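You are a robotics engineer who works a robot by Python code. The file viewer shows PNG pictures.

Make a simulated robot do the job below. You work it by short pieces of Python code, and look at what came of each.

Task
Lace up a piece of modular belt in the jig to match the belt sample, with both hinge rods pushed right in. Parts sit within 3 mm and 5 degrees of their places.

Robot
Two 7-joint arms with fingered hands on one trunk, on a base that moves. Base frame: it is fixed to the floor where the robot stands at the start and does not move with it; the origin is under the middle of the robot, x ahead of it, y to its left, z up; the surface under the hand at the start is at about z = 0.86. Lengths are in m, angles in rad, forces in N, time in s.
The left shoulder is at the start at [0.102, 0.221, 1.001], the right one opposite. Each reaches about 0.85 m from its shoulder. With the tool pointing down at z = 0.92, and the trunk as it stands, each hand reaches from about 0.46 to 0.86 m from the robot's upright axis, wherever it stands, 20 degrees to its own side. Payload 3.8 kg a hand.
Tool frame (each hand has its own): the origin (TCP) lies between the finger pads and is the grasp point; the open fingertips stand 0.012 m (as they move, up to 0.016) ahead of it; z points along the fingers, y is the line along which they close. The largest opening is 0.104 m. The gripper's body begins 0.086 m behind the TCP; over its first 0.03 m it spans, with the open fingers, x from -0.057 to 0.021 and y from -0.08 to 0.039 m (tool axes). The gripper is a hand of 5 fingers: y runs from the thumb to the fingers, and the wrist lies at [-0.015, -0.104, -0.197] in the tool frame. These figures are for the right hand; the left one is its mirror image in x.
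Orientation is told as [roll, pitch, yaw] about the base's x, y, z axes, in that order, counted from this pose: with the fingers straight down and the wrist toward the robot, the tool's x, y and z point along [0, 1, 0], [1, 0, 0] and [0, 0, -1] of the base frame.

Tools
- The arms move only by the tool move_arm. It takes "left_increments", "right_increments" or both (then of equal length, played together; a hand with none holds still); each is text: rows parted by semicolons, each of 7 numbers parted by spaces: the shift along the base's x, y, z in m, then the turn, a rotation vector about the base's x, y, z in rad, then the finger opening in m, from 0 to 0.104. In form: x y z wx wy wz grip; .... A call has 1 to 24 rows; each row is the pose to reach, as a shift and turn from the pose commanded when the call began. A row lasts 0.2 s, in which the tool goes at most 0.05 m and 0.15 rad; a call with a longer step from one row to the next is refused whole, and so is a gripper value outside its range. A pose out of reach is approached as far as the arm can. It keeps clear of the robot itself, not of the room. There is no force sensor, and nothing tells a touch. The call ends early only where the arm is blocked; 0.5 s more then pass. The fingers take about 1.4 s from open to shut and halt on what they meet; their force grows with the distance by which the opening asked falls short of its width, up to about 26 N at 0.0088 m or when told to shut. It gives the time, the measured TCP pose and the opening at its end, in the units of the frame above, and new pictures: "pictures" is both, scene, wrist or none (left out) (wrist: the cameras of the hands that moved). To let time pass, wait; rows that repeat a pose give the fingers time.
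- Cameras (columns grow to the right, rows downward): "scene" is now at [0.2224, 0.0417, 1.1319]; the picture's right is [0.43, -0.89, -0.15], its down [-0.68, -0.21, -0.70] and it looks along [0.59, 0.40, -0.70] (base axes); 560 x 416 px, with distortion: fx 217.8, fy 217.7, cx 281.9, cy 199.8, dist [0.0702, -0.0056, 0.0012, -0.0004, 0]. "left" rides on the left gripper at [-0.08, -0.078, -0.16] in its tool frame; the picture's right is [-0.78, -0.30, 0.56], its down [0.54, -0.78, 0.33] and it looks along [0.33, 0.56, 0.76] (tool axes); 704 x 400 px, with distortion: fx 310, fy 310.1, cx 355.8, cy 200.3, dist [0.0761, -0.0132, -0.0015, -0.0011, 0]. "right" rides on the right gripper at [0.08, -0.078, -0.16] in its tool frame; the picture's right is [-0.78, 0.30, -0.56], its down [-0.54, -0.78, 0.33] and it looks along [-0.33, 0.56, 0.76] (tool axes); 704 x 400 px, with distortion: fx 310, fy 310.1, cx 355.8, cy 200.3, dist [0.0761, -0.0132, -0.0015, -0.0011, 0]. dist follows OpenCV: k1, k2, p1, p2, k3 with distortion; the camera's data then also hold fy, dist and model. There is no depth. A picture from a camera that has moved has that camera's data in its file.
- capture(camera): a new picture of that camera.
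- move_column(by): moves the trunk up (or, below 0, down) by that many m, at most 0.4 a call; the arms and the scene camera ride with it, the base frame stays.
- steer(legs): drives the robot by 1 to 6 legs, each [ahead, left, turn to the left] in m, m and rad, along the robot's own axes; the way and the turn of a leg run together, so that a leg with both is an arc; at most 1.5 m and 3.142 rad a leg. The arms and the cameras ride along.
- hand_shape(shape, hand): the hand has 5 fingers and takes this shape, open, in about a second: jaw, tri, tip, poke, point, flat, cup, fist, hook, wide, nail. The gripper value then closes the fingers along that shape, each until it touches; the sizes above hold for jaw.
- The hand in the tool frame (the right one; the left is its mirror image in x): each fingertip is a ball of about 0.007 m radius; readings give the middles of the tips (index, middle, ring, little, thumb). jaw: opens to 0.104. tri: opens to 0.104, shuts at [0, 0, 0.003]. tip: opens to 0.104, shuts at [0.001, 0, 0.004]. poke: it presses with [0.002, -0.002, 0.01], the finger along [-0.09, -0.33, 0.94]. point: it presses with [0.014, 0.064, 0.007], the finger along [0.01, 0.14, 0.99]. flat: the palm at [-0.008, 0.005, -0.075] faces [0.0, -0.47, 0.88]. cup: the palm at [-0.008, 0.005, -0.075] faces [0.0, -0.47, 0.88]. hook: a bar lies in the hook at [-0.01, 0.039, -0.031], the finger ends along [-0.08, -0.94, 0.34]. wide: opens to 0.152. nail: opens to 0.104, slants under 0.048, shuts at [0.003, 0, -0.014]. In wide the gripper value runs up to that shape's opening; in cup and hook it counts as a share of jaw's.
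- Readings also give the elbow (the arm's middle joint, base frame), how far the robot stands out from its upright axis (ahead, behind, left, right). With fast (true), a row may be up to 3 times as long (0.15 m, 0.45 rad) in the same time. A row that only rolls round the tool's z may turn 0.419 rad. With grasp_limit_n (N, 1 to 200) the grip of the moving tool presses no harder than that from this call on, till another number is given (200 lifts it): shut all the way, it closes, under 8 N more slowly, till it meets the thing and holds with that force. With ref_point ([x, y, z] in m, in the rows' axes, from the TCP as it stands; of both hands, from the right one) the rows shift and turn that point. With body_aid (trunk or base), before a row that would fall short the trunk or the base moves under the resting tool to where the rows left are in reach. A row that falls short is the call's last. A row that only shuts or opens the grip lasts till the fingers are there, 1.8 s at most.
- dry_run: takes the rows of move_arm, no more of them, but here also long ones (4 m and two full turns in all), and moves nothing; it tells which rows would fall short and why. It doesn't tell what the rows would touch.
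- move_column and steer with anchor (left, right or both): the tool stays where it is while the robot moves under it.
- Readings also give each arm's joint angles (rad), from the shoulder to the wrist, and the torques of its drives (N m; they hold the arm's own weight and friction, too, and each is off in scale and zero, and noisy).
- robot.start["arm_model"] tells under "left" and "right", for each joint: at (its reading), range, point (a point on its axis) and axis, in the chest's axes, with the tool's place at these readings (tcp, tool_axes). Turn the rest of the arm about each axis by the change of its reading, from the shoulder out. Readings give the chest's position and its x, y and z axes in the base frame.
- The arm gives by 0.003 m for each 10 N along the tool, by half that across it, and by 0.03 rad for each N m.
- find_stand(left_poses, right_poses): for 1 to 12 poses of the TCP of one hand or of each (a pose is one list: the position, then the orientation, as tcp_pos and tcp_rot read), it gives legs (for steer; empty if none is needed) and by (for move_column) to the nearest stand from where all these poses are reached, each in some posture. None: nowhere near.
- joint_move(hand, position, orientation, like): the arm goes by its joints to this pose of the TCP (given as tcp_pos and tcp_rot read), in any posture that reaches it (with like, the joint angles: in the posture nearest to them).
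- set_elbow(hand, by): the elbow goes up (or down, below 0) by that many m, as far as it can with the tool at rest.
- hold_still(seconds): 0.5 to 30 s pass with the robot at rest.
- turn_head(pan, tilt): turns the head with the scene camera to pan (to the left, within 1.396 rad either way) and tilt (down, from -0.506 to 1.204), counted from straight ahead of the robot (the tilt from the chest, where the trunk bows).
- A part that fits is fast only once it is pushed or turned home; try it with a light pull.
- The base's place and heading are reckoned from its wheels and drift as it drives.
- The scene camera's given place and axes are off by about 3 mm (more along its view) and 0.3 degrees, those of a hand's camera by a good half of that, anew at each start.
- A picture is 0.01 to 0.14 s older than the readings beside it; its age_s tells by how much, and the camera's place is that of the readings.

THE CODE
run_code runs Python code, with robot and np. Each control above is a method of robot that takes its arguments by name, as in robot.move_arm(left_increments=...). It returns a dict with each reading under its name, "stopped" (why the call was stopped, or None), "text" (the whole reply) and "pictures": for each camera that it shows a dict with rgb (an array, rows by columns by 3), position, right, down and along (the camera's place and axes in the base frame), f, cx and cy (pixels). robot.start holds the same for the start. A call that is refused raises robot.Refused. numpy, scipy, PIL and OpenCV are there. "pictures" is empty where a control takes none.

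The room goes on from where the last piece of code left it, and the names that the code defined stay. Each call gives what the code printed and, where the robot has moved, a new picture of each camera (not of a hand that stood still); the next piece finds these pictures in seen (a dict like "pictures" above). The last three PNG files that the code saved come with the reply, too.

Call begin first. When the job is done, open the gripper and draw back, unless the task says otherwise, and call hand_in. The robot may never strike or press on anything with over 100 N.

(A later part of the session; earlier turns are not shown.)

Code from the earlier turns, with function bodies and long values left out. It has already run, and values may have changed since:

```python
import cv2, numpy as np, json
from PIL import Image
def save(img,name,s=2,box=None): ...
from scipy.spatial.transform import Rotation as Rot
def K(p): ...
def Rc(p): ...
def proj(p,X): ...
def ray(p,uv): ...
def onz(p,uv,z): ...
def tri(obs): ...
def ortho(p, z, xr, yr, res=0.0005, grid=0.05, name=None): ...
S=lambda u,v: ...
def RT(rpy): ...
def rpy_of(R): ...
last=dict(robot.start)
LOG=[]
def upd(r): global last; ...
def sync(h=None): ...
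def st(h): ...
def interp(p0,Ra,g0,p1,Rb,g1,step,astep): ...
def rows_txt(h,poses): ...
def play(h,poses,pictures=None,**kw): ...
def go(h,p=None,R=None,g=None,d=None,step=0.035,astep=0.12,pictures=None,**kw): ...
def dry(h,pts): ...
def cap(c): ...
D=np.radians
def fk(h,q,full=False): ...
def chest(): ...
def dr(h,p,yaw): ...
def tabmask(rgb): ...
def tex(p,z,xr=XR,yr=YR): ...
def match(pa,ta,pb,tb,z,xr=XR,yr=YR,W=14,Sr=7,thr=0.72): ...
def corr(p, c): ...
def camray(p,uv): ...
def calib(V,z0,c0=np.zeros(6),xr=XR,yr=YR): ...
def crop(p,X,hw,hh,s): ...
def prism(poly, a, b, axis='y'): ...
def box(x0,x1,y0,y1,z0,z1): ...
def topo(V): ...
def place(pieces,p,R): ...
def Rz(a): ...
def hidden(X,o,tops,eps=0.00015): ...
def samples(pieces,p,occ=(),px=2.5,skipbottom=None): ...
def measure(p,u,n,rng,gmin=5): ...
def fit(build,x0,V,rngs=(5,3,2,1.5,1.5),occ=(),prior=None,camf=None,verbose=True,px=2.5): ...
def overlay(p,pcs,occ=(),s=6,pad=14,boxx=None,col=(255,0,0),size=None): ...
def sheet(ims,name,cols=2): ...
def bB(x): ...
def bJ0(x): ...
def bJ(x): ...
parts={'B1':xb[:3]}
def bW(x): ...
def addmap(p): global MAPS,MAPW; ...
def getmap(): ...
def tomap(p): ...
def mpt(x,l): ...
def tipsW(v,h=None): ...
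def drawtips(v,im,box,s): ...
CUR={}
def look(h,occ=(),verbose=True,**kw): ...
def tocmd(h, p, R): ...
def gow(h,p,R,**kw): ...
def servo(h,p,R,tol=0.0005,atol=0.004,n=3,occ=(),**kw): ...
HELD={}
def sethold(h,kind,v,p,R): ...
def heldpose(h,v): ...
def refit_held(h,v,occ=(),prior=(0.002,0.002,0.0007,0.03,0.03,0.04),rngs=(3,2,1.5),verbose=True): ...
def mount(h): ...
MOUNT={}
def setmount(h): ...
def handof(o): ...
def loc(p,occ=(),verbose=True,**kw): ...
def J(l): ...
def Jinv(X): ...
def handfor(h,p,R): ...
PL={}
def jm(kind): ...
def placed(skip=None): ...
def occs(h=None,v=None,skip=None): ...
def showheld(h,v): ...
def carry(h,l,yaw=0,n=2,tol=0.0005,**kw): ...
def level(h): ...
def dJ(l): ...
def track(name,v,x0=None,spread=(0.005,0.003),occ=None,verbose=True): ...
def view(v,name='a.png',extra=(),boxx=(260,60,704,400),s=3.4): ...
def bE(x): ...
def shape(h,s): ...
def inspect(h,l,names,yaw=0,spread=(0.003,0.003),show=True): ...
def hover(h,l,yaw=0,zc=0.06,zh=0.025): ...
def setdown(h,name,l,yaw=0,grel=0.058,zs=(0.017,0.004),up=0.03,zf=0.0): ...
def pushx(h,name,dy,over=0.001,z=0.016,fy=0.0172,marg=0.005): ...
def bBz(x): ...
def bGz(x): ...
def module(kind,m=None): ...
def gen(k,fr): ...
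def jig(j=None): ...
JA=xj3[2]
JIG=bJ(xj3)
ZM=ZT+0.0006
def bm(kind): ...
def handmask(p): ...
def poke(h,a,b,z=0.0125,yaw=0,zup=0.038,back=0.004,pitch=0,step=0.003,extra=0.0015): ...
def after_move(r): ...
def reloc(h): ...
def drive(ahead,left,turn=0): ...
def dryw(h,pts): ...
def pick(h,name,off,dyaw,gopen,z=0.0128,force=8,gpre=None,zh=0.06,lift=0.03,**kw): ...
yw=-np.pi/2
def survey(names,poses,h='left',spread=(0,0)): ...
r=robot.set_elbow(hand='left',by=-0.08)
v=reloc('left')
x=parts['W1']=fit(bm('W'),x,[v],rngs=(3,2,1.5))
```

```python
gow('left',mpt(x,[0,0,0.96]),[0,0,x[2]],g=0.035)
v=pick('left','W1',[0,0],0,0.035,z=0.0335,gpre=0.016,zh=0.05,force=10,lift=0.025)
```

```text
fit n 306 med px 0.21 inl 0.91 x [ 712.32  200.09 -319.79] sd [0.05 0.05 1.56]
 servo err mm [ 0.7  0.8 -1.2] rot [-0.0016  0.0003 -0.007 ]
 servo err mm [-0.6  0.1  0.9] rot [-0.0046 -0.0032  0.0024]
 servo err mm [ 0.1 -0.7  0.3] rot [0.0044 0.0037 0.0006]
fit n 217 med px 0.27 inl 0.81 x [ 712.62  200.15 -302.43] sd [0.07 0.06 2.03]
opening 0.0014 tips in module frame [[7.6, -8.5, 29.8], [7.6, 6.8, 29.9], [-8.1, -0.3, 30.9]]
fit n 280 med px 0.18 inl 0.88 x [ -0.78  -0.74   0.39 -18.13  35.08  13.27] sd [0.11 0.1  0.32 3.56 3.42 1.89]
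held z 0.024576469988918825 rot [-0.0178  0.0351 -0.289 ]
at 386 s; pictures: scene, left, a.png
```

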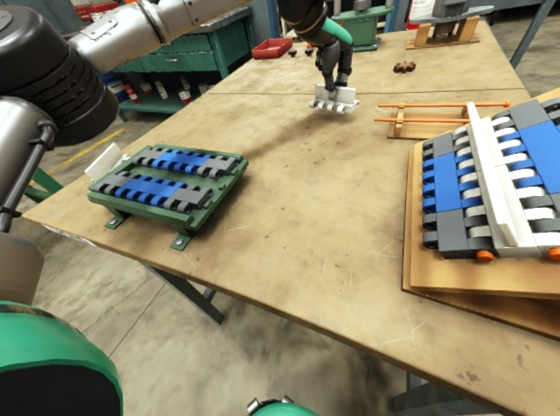

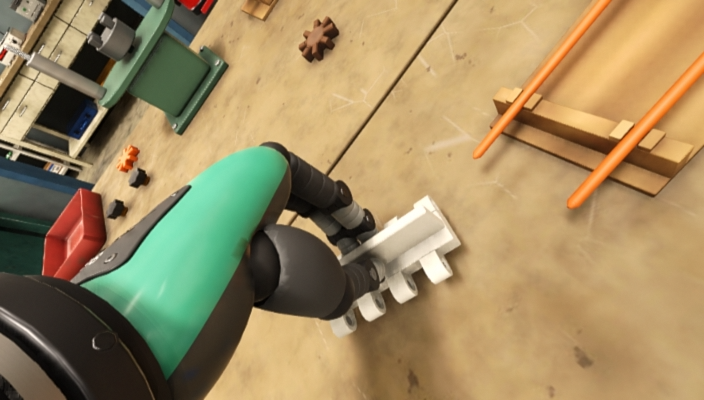

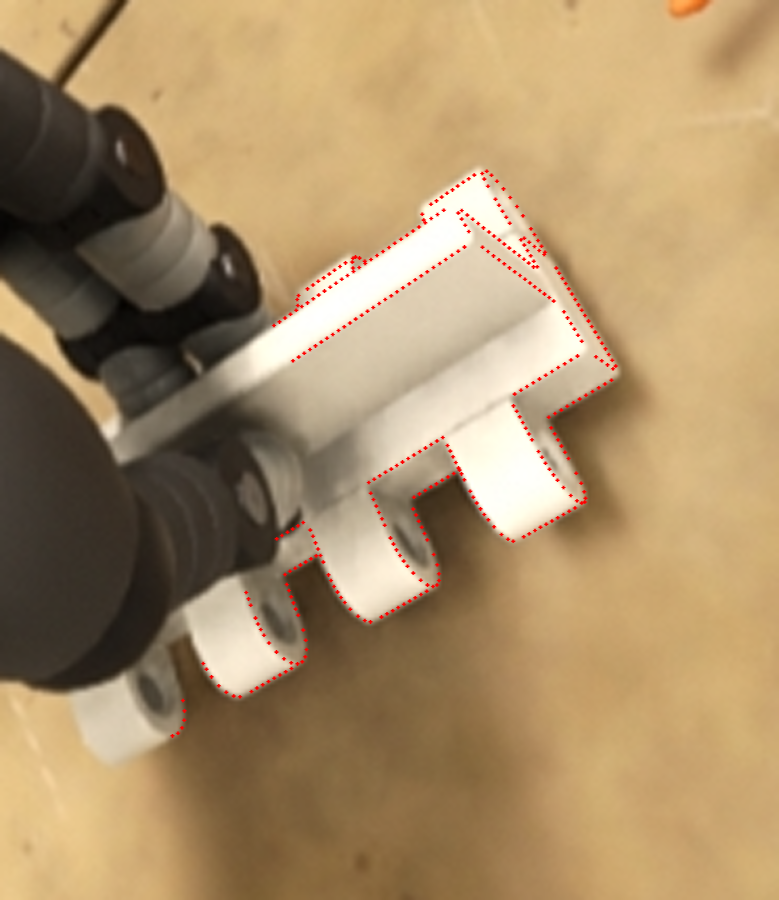

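```python
WR=[0.0,-0.0491]
v=hover('left',WR,zc=0.06,zh=0.02)
refit_held('left',v,occ=JIG+placed(),prior=(0.002,0.002,0.002,0.05,0.05,0.04))
v=carry('left',WR+[0.017],n=2,tol=0.0004,step=0.004)
refit_held('left',v,occ=JIG+placed(),prior=(0.002,0.002,0.002,0.05,0.05,0.04));showheld('left',v)
def locj(p,occ=(),**kw):
    # camera pose from table + jig, then refined on the placed modules too
    global JIG
    o=loc(p,occ,verbose=False,**kw);return o
sc=loc(cap('scene'),occs('left',v),sig=(0.004,0.006))
Wp=place(module('W'),*heldpose('left',v))
sheet([overlay(v,JIG+placed()+Wp,boxx=(290,150,500,380),s=4),overlay(sc,JIG+placed()+Wp,size=(900,900),pad=5)],'a.png')
```

```text
held at [ -0.6 -48.1  19.4] rot [-0.     0.003 -0.005]
fit n 267 med px 0.20 inl 0.88 x [-0.24  0.69  0.6  28.32  2.86 25.34] sd [0.12 0.1  0.3  3.43 4.34 1.94]
 held at [ -0.8 -47.2  20. ] rot [0.028 0.006 0.021]
fit n 269 med px 0.19 inl 0.88 x [-0.01 -0.01  0.04  0.17 -0.09  0.06] sd [0.12 0.09 0.3  3.39 4.18 1.93]
 held at [  0.4 -49.3  17.1] rot [ 0.004 -0.002  0.002]
fit n 274 med px 0.19 inl 0.89 x [ -0.1   -0.24  -0.06 -11.31   7.56  -7.11] sd [0.12 0.09 0.29 3.38 4.14 1.97]
 held at [  0.2 -49.7  17.1] rot [-0.008  0.005 -0.005]
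loc scene id 259 shift mm [ 3.6  2.1 -3.2]
at 391 s; pictures: scene, left, a.png
```

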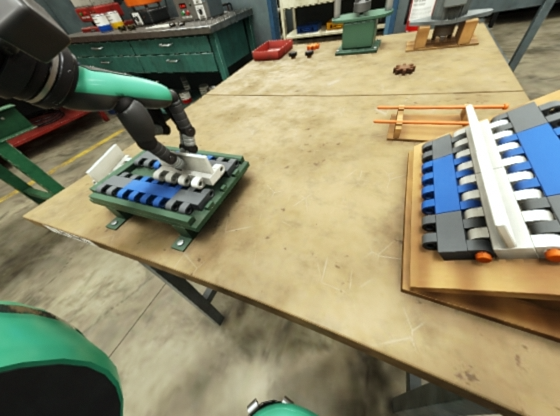

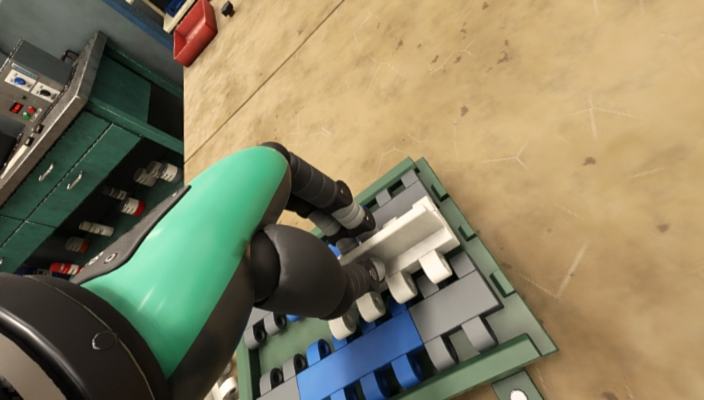

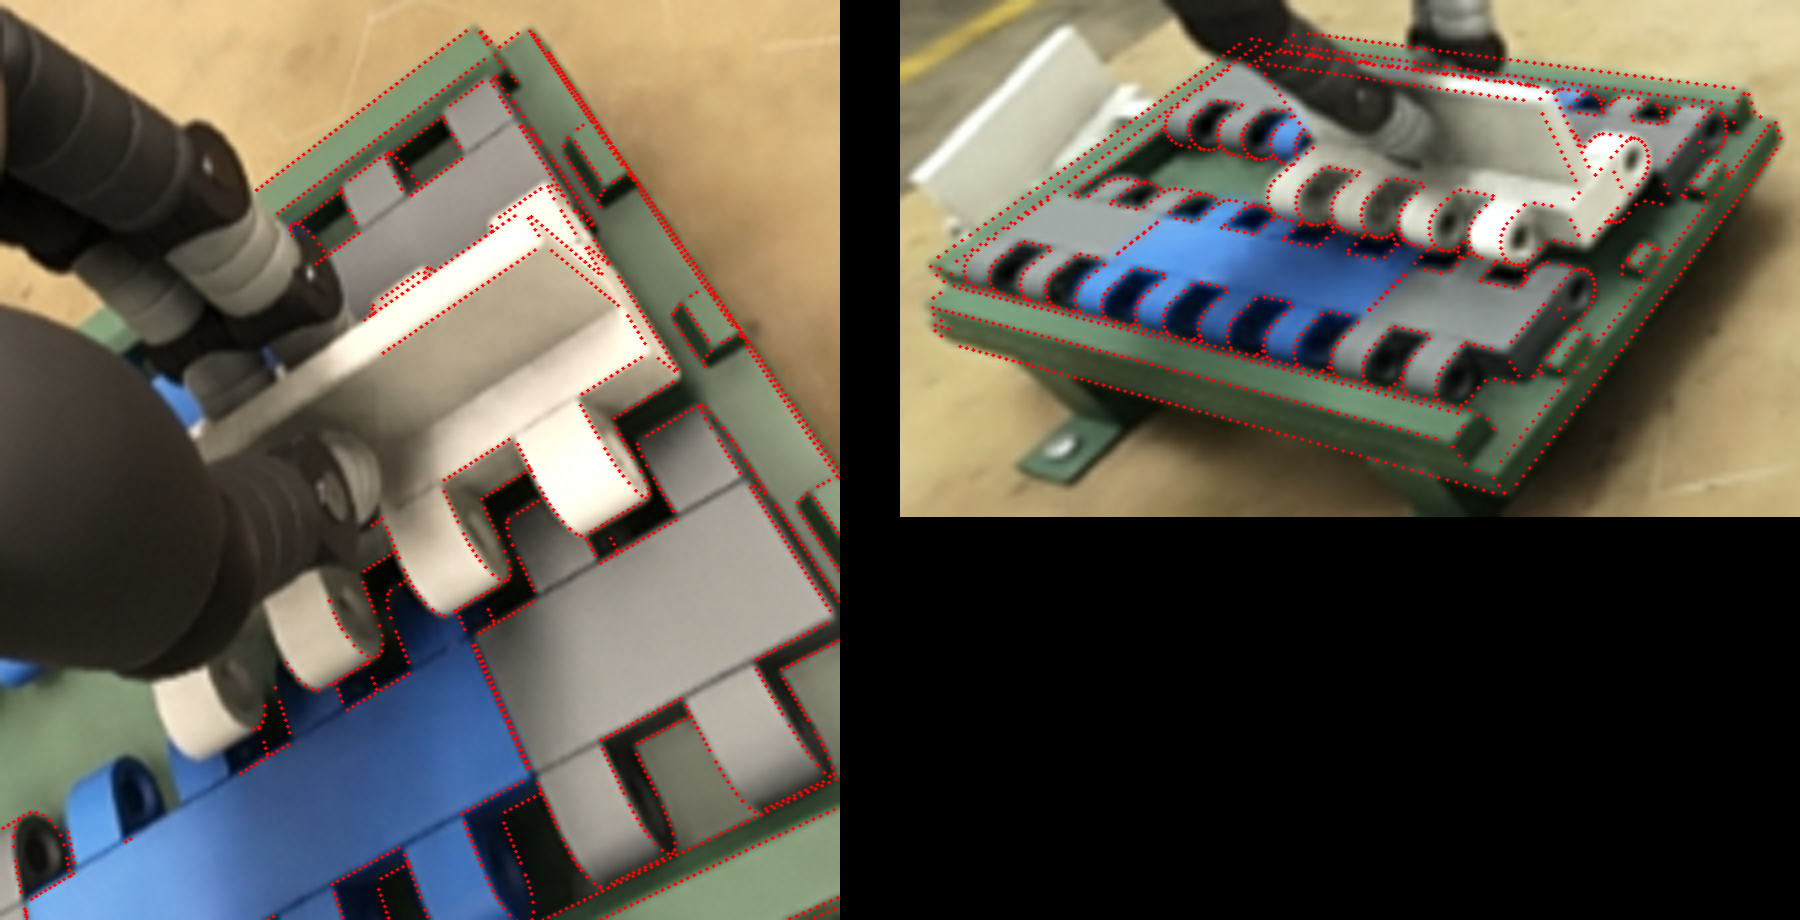

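```python
def refine_cam(o,pcs,occ=(),sig=(0.001,0.002)):
    o=dict(o)
    c=fit(lambda x:pcs,np.zeros(6),[o],rngs=(1.5,1.2),occ=occ,prior=[sig[0]]*3+[sig[1]]*3,camf=lambda x:[corr(o,x)],verbose=False,px=3)
    q=corr(o,c)
    if q['cam'] in MOUNT: handof(q)
    return q
def handcaps(v,h):
    # rough hand volume, to hide edges behind it in other cameras
    T=tipsW(v,h);out=[]
    for i,base,w in((0,[-0.008,0.04,-0.07],0.013),(1,[0.01,0.04,-0.07],0.013),(4,[0,-0.055,-0.06],0.016)):
        b=v['hp']+v['hR']@(np.array(base)*([1,1,1] if h=='left' else [-1,1,1]));a=T[i]+[0,0,-0.008]
        sq=np.array([[-1,-1,0],[1,-1,0],[1,1,0],[-1,1,0.]])@Rz(JA).T
        out.append(np.r_[a+sq*w*0.75,b+sq*w*0.75])
    return out
def two_view(h='left',prior=(0.002,0.002,0.002,0.04,0.04,0.04)):
    v=look(h,occs(h,CUR[h]),verbose=False);hc=handcaps(v,h)
    Wp=place(module(HELD[h]['kind']),*heldpose(h,v))
    sc=loc(cap('scene'),occs(h,v)+hc,sig=(0.004,0.006),verbose=False)
    sc=refine_cam(sc,JIG+placed(),Wp+hc);v2=refine_cam(v,JIG+placed(),Wp,sig=(0.0004,0.001))
    p,R=heldpose(h,v2);k=HELD[h]['kind'];c=np.array([0,0,0.007])
    def pr(x):
        Rn=R@Rot.from_rotvec(x[3:]).as_matrix();return p+R@c+R@x[:3]-Rn@c,Rn
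    x=fit(lambda x:place(module(k),*pr(x)),np.zeros(6),[v2,sc],rngs=(2.5,1.5,1.2),prior=prior,occ=JIG+placed()+hc,px=2)
    CUR[h]=v2;sethold(h,k,v2,*pr(x));q,e=showheld(h,v2)
    Wp=place(module(k),*pr(x))
    sheet([overlay(v2,JIG+placed()+Wp,boxx=(290,150,500,380),s=4),overlay(sc,placed()+Wp,occ=JIG+hc,size=(900,900),pad=5)],'a.png')
    return q,e
two_view()
for z in(0.0165,0.0115):
    carry('left',WR+[z],n=1,step=0.003);q,e=two_view()
```

```text
fit n 421 med px 0.22 inl 0.86 x [ 0.03  0.06 -0.09  3.22  0.97  0.72] sd [0.1  0.07 0.2  3.04 4.64 2.22]
 held at [  0.2 -49.4  17. ] rot [-0.005  0.005 -0.005]
 held at [  0.4 -49.9  17.3] rot [-0.004  0.005 -0.004]
fit n 408 med px 0.21 inl 0.87 x [ -0.24  -0.31  -0.22 -16.55  15.94   1.71] sd [0.1  0.07 0.19 3.11 3.77 2.27]
 held at [ -0.1 -50.1  17.1] rot [-0.021  0.02  -0.003]
 held at [ -0.4 -48.9  11.1] rot [-0.001 -0.005  0.006]
fit n 407 med px 0.24 inl 0.83 x [-0.   -0.04  0.04 -0.37  1.86  0.19] sd [0.12 0.08 0.21 3.07 3.57 2.31]
 held at [ -0.4 -48.7  11.1] rot [-0.001 -0.004  0.006]
at 392 s; pictures: scene, left, a.png
```

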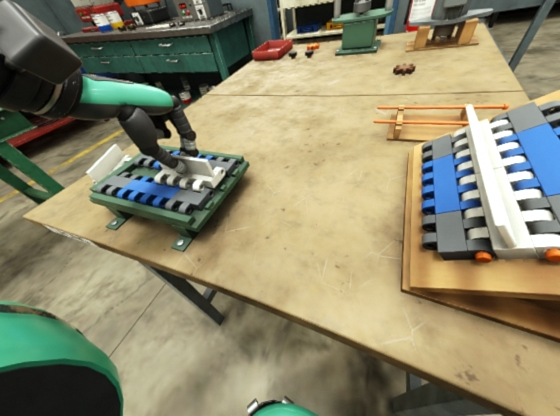

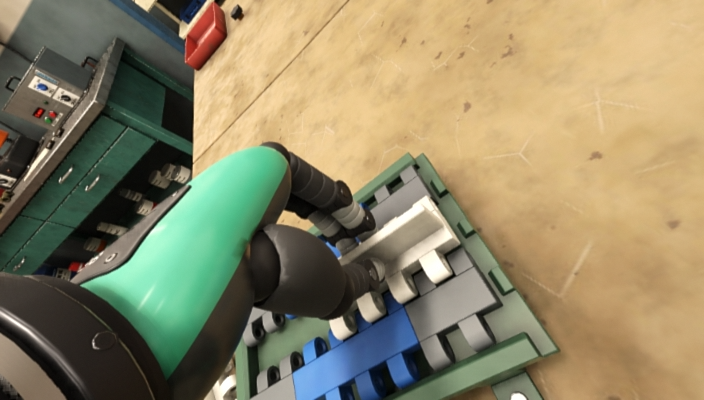

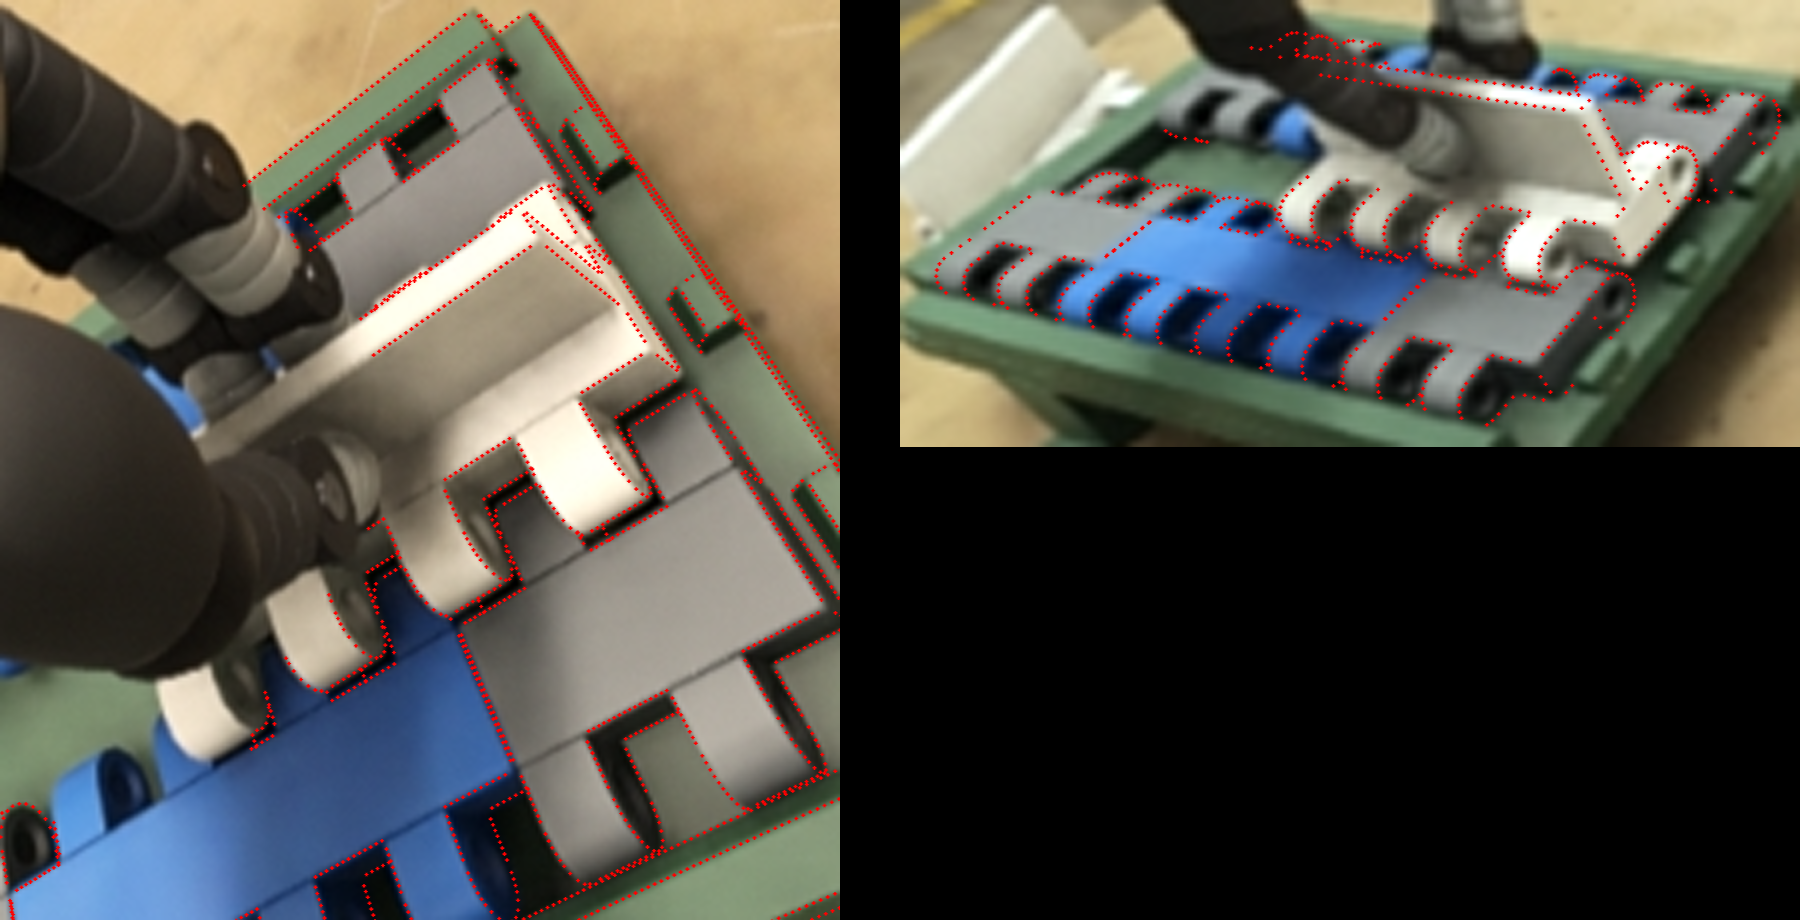

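```python
carry('left',[0.0,-0.0498,0.005],n=1,step=0.003);q,e=two_view()
carry('left',[0.0,-0.0502,0.0],n=1,step=0.003);q,e=two_view()
if q[2]<0.0015:
    go('left',g=0.02);go('left',d=[0,0,0.04],step=0.01);HELD['left']=None;PL['W1']=np.array([q[0],q[1],e[2]])
    look('left',placed(),verbose=False)
    Vs=survey(['W1','G1','G4','B1','B2'],[([0.03,0.03,0.085],0),([0.03,-0.02,0.085],-1.2)])
```

```text
held at [  0.3 -50.    5.1] rot [ 0.003  0.01  -0.003]
fit n 365 med px 0.23 inl 0.82 x [ 0.23  0.01  0.18 -1.6  -6.84 -0.36] sd [0.14 0.09 0.2  3.24 2.78 2.72]
 held at [  0.6 -49.8   5.2] rot [ 0.001  0.001 -0.004]
 held at [  1.2 -49.9   1.3] rot [ 0.002  0.003 -0.003]
fit n 321 med px 0.20 inl 0.91 x [-0.8  -0.03  0.01 -3.76 19.28  4.58] sd [0.13 0.08 0.21 3.22 4.18 2.7 ]
 held at [  0.2 -49.7   1.3] rot [-0.002  0.021  0.001]
W1 fit n 985 med px 0.25 inl 0.83 x [  1.08 -49.63   0.6 ] sd [0.02 0.02 0.69]
G1 fit n 482 med px 0.38 inl 0.71 x [-38.48 -74.41   1.28] sd [0.04 0.03 1.63]
G4 fit n 284 med px 0.21 inl 0.77 x [ 38.57 -74.31   1.53] sd [0.05 0.05 2.3 ]
B1 fit n 733 med px 0.32 inl 0.80 x [-38.49   1.35   1.6 ] sd [0.03 0.03 0.86]
B2 fit n 523 med px 0.20 inl 0.90 x [38.53  1.35  1.14] sd [0.04 0.04 1.15]
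at 401 s; pictures: scene, left, a.png
```

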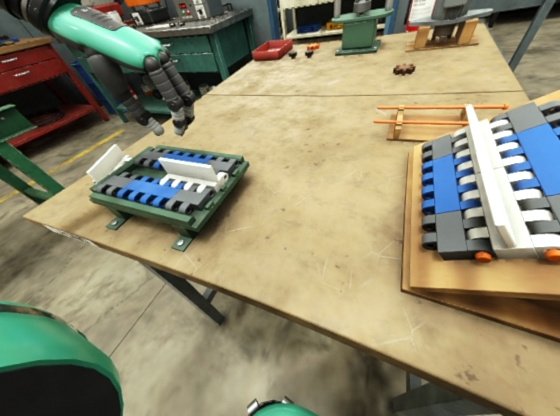

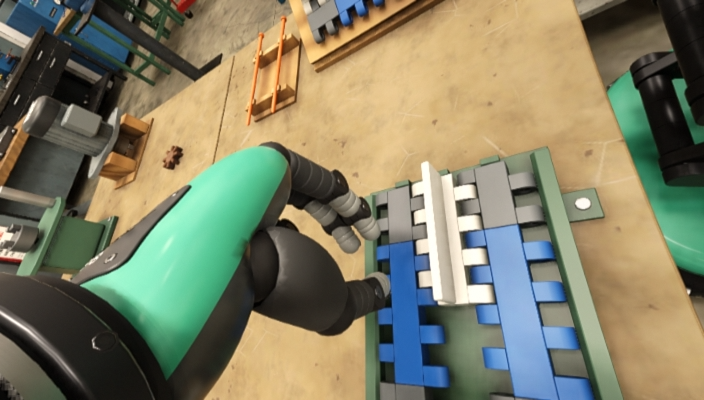

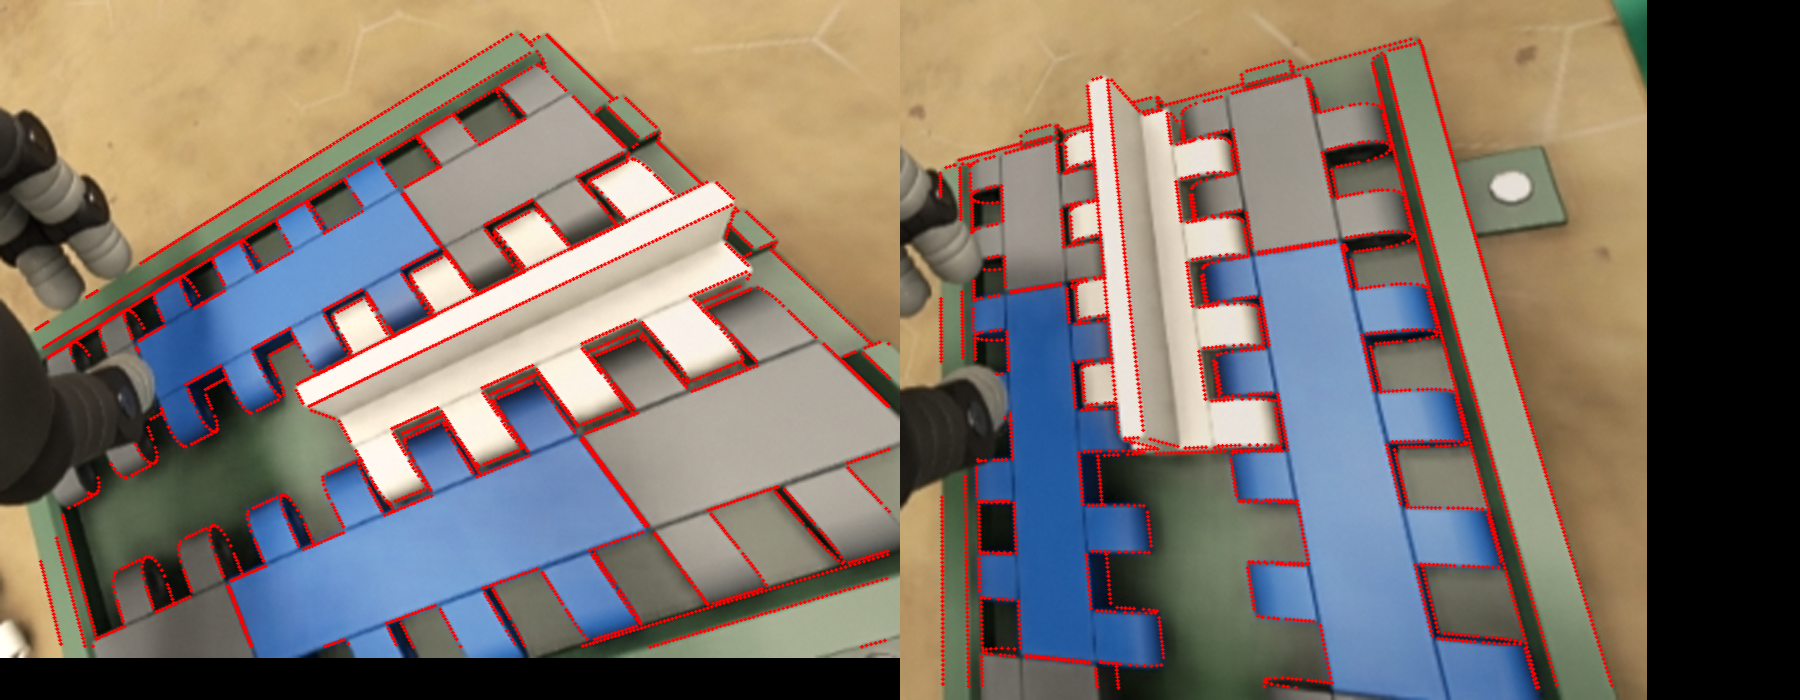

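```python
print(dryw('left',[([0.42,0.58,0.99],[0,0,D(-73)]),([0.39,0.585,0.892],[0,0,D(-73)])]))
gow('left',[0.44,0.57,0.995],[0,0,D(-73)],g=0.035);v=look('left',placed())
ortho(v,ZM+0.014,(0.3,0.5),(0.48,0.68),0.00025,0.01,name='b.png');addmap(v)
```

```text
every row is in reach
loc left id 277 shift mm [ 0.5 -0.1  0.6] hand [440.1 569.1 995.7] [-0.0025  0.0009 -1.2721] vs cmd [3.3 0.2 0.8]
at 402 s; pictures: scene, left, b.png
```

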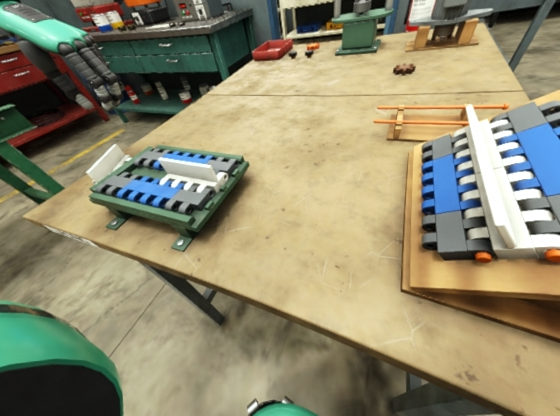

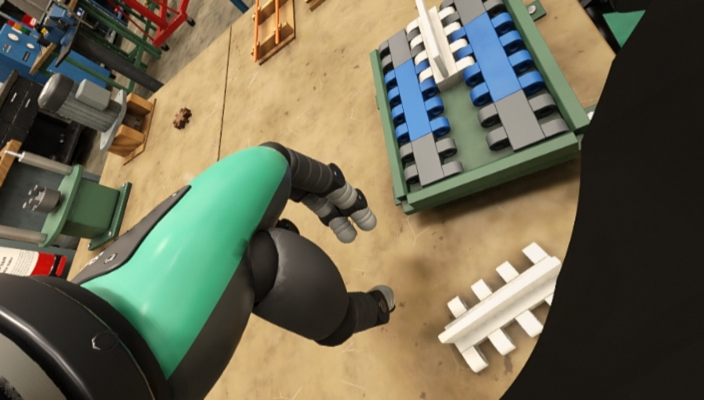

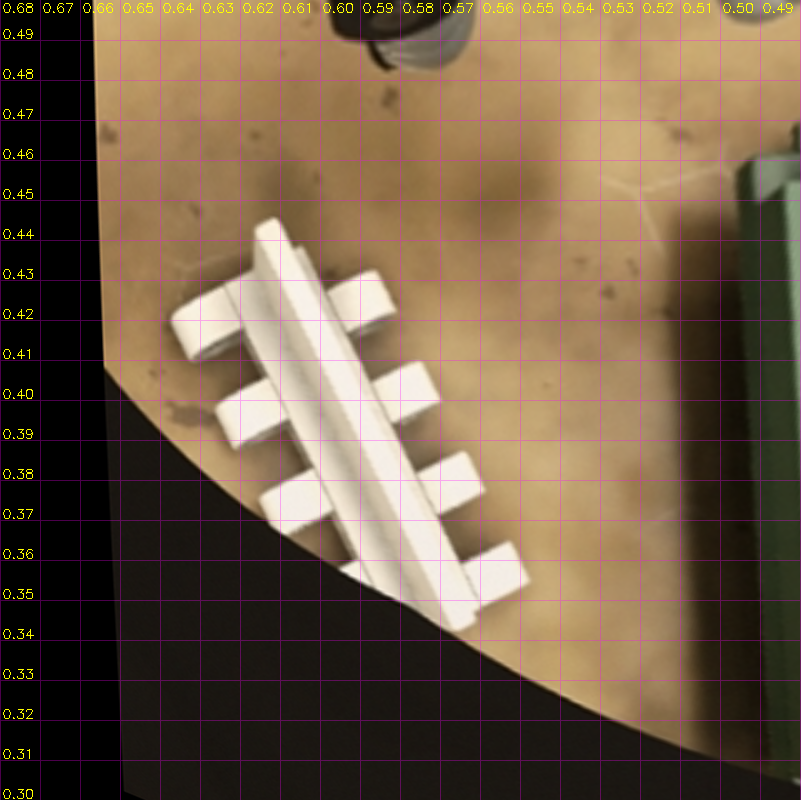

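```python
def darkmask(v):
    g=cv2.GaussianBlur(v['rgb'].astype(np.float32).mean(2),(0,0),2)<32
    g=cv2.morphologyEx(g.astype(np.uint8),cv2.MORPH_OPEN,np.ones((25,25),np.uint8))
    return cv2.dilate(g,np.ones((11,11),np.uint8))
_hm2=handmask
def handmask(p): return _hm2(p)|darkmask(p)
v['mask']=handmask(LOG[v['id']])
parts['W2']=x=fit(bm('W'),[0.389,0.5925,D(-63)],[v],rngs=(5,3,2,1.5))
Image.fromarray(overlay(v,bm('W')(x),size=(900,700))).save('b.png')
print(dryw('left',[(mpt(x,[0,0,0.95]),[0,0,x[2]]),(mpt(x,[0,0,0.89]),[0,0,x[2]])]))
if fit.inl>0.75: v=pick('left','W2',[0,0],0,0.035,z=0.0335,gpre=0.016,zh=0.05,force=10,lift=0.025)
```

```text
fit n 336 med px 0.27 inl 0.81 x [  388.67   591.89 -1109.69] sd [0.05 0.05 1.54]
every row is in reach
fit n 314 med px 0.20 inl 0.83 x [  388.46   592.   -1108.26] sd [0.05 0.05 1.55]
 servo err mm [ 0.2  0.7 -1.1] rot [-0.003  -0.003  -0.0022]
 servo err mm [-0.6 -0.   1.2] rot [-0.0028 -0.0034  0.0073]
 servo err mm [ 0.6 -0.5 -0.9] rot [ 0.0052  0.0005 -0.0019]
 servo err mm [-0.3 -0.3  0.7] rot [-0.0064  0.0049 -0.0019]
fit n 224 med px 0.27 inl 0.76 x [  388.73   592.59 -1159.05] sd [0.06 0.07 1.92]
opening 0.0018 tips in module frame [[8.1, -9.6, 29.4], [8.8, 9.0, 29.9], [-8.9, -0.4, 30.5]]
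fit n 269 med px 0.18 inl 0.87 x [-0.93  0.01  0.32  3.34 41.92 17.16] sd [0.1  0.11 0.33 3.49 3.63 1.86]
held z 0.025813076231263832 rot [ 0.0047  0.0419 -1.142 ]
at 410 s; pictures: scene, left, b.png, a.png
```

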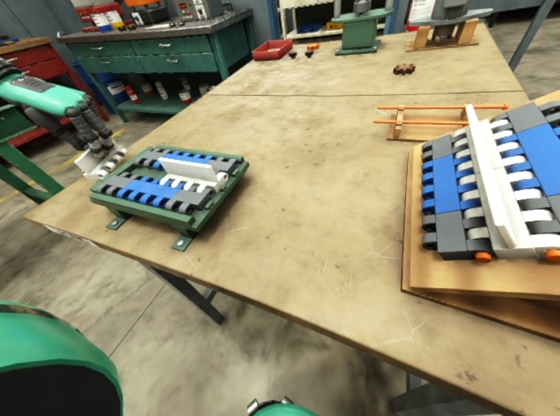

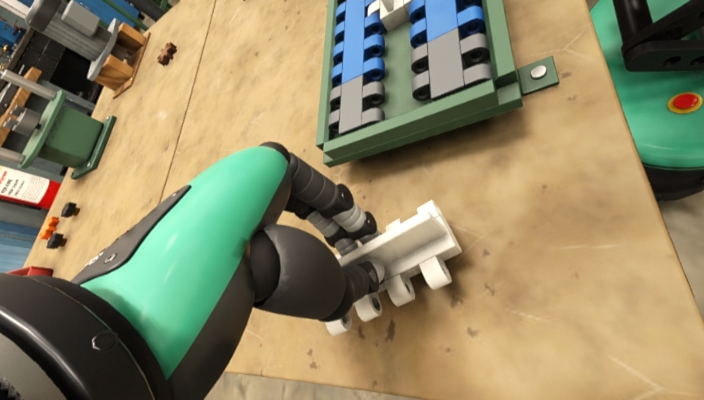

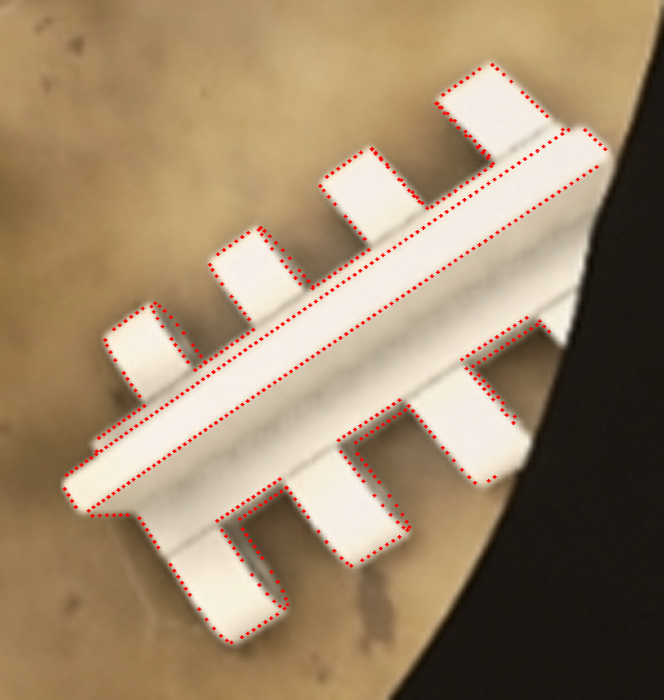

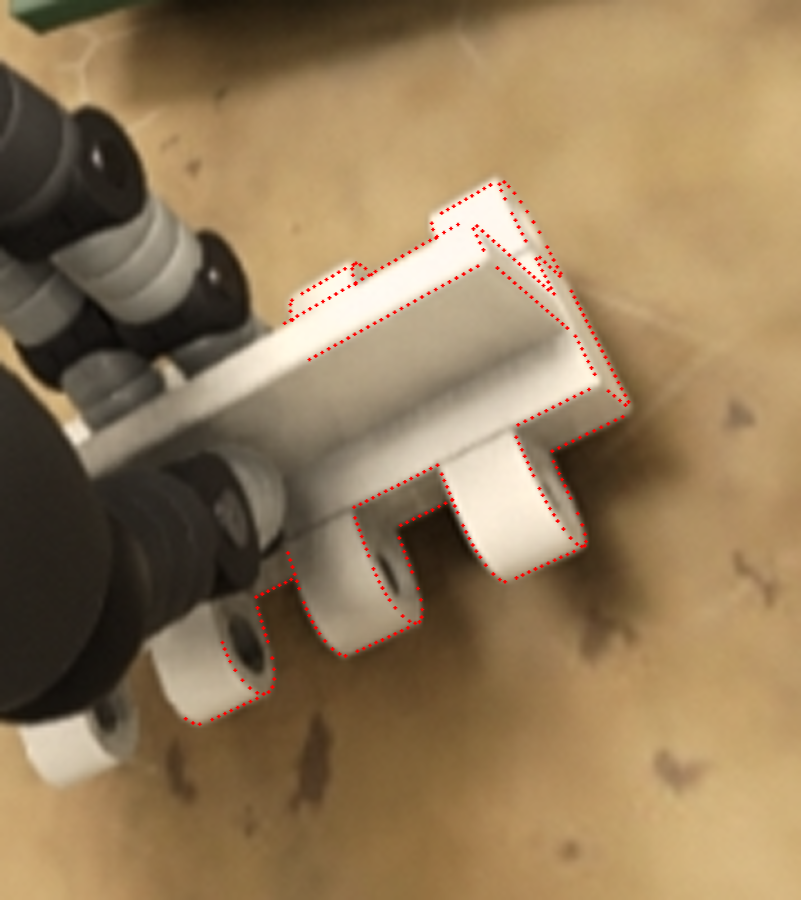

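```python
v=hover('left',[0.0,0.058],zc=0.06,zh=0.022)
q,e=two_view()
carry('left',[0.0,0.056,0.018],n=1,step=0.003);q,e=two_view()
```

```text
held at [-0.5 58.5 22.3] rot [ 0.002  0.003 -0.001]
fit n 277 med px 0.20 inl 0.88 x [ -0.15  -0.72   0.31 -19.96  -2.58 -11.95] sd [0.11 0.1  0.31 4.   3.54 1.92]
 held at [-0.6 57.7 22.6] rot [-0.018 -0.    -0.013]
fit n 413 med px 0.23 inl 0.85 x [ 0.07  0.02 -0.06  2.6  -0.41 -0.12] sd [0.09 0.08 0.19 3.23 4.56 2.11]
 held at [-0.6 57.7 22.5] rot [-0.016  0.001 -0.012]
 held at [-0.2 56.2 17.9] rot [-0.004 -0.005 -0.005]
fit n 415 med px 0.23 inl 0.87 x [0.   0.   0.03 0.65 0.22 0.04] sd [0.09 0.08 0.21 3.23 4.8  2.13]
 held at [-0.2 56.  17.9] rot [-0.004 -0.004 -0.004]
at 417 s; pictures: scene, left, a.png
```

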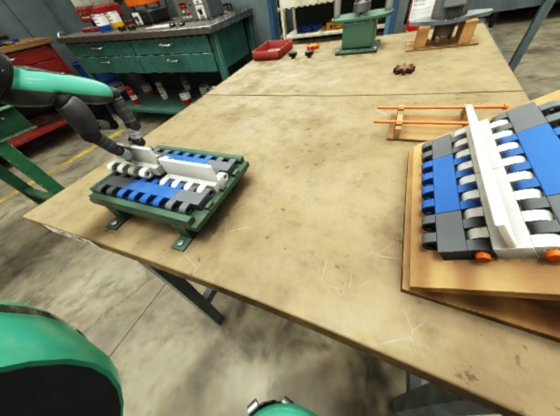

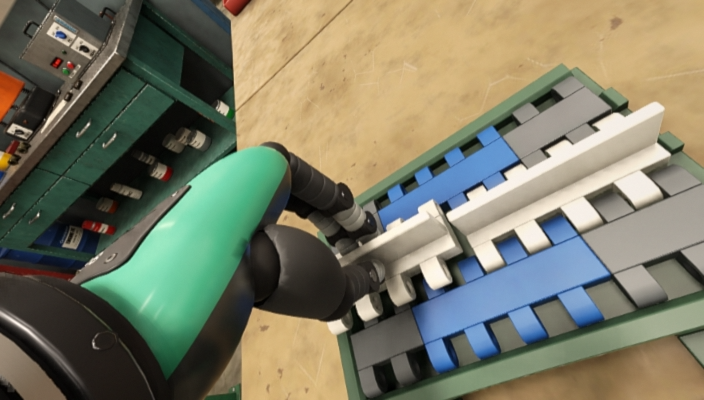

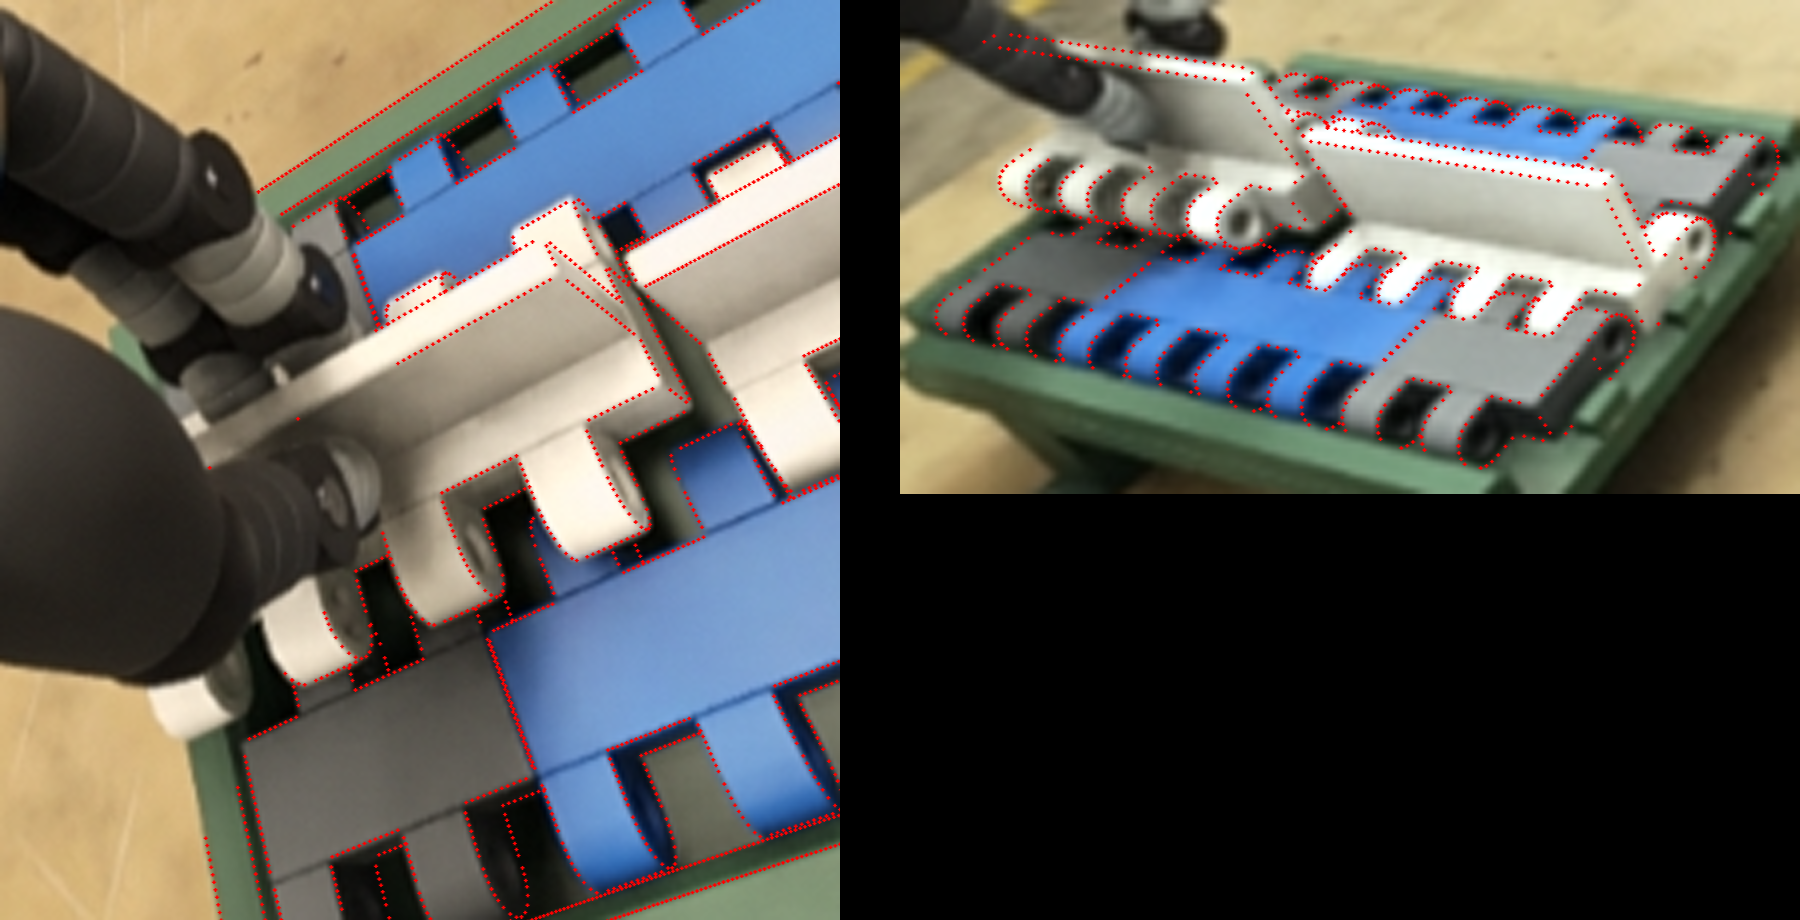

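```python
carry('left',[0.0,0.0497,0.0175],n=1,step=0.002);q,e=two_view()
v=carry('left',[0.0,0.0514,0.0165],n=1,step=0.002)
for n in('W1','B1','B2','G1','G4'): track(n,v,spread=(0,0),occ=JIG+occs('left',v,n))
q,e=two_view()
```

```text
held at [ 0.7 50.2 18.6] rot [ 0.005 -0.001  0.005]
fit n 357 med px 0.21 inl 0.91 x [ 0.16  0.56 -0.82 10.82 11.6  11.71] sd [0.1  0.08 0.21 3.44 3.23 2.21]
 held at [ 0.8 51.1 17.9] rot [0.016 0.014 0.018]
 held at [-0.6 50.5 16.3] rot [-0.001  0.004 -0.001]
W1 fit n 371 med px 0.18 inl 0.85 x [  0.57 -49.01   4.57] sd [0.02 0.07 0.81]
B1 fit n 448 med px 0.22 inl 0.93 x [-38.4    0.46  -5.6 ] sd [0.03 0.03 0.91]
B2 fit n 168 med px 0.14 inl 0.94 x [38.48  0.7   1.76] sd [0.07 0.06 1.9 ]
G1 fit n 255 med px 0.24 inl 0.87 x [-38.47 -75.41 -18.33] sd [0.03 0.04 2.09]
G4 fit n 158 med px 0.17 inl 0.91 x [ 38.45 -75.42   8.19] sd [0.06 0.05 2.56]
fit n 377 med px 0.25 inl 0.84 x [-0.31 -0.39  1.04 -1.97 -8.56  4.34] sd [0.1  0.09 0.21 3.54 3.96 2.35]
 held at [-0.8 50.1 17.2] rot [-0.003 -0.005  0.003]
at 419 s; pictures: scene, left, a.png
```

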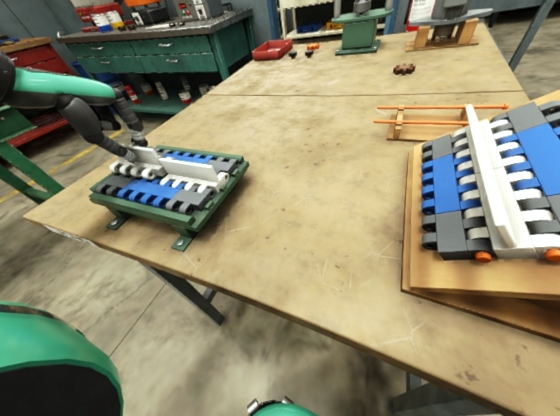

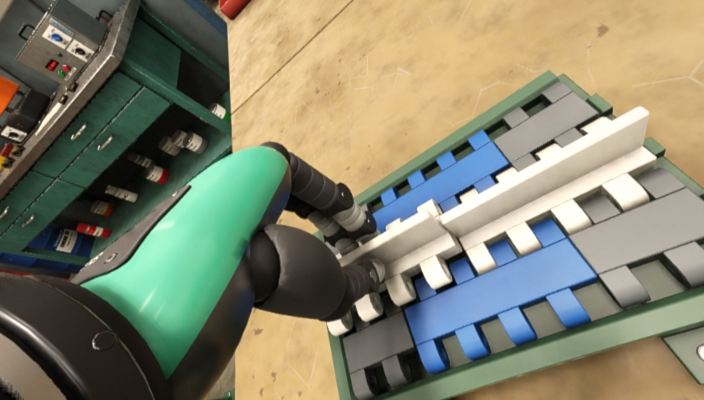

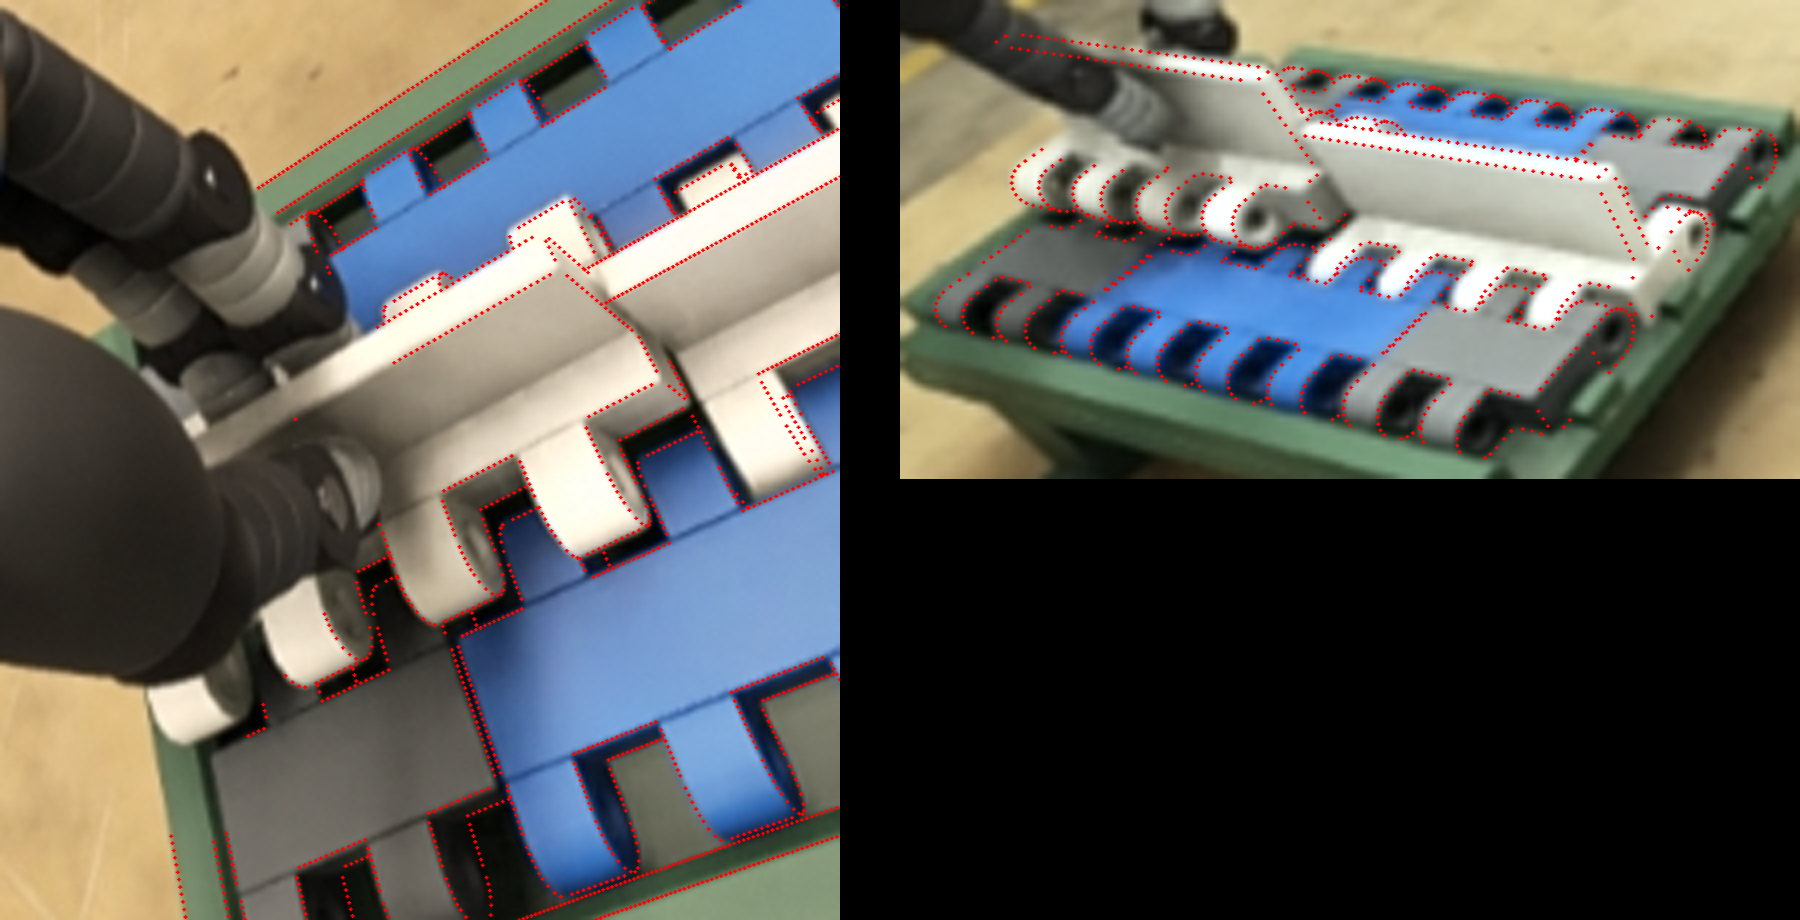

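```python
v=CUR['left']
track('W1',v,x0=[0.0008,-0.0513,0],spread=(0,0.001),occ=JIG+occs('left',v,'W1'))
WL=[0.0,0.0513]
carry('left',WL+[0.016],n=1,step=0.003);q,e=two_view()
carry('left',WL+[0.0115],n=1,step=0.002);q,e=two_view()
```

```text
W1 fit n 483 med px 0.20 inl 0.89 x [  0.57 -51.27   5.48] sd [0.02 0.03 0.78]
 held at [ 0.5 51.8 15.7] rot [-0.003 -0.004 -0.005]
fit n 390 med px 0.25 inl 0.83 x [ 0.   -0.08  0.04 -3.24 -0.54 -1.68] sd [0.1  0.08 0.21 3.24 3.87 2.25]
 held at [ 0.5 51.6 15.6] rot [-0.007 -0.006 -0.006]
 held at [ 0.2 50.8 12.2] rot [ 0.001 -0.002  0.001]
fit n 348 med px 0.27 inl 0.88 x [ 0.18  0.25 -0.49  6.89  4.1   1.98] sd [0.11 0.09 0.24 3.38 3.87 2.31]
 held at [ 0.4 51.  11.5] rot [0.008 0.002 0.004]
at 420 s; pictures: scene, left, a.png
```

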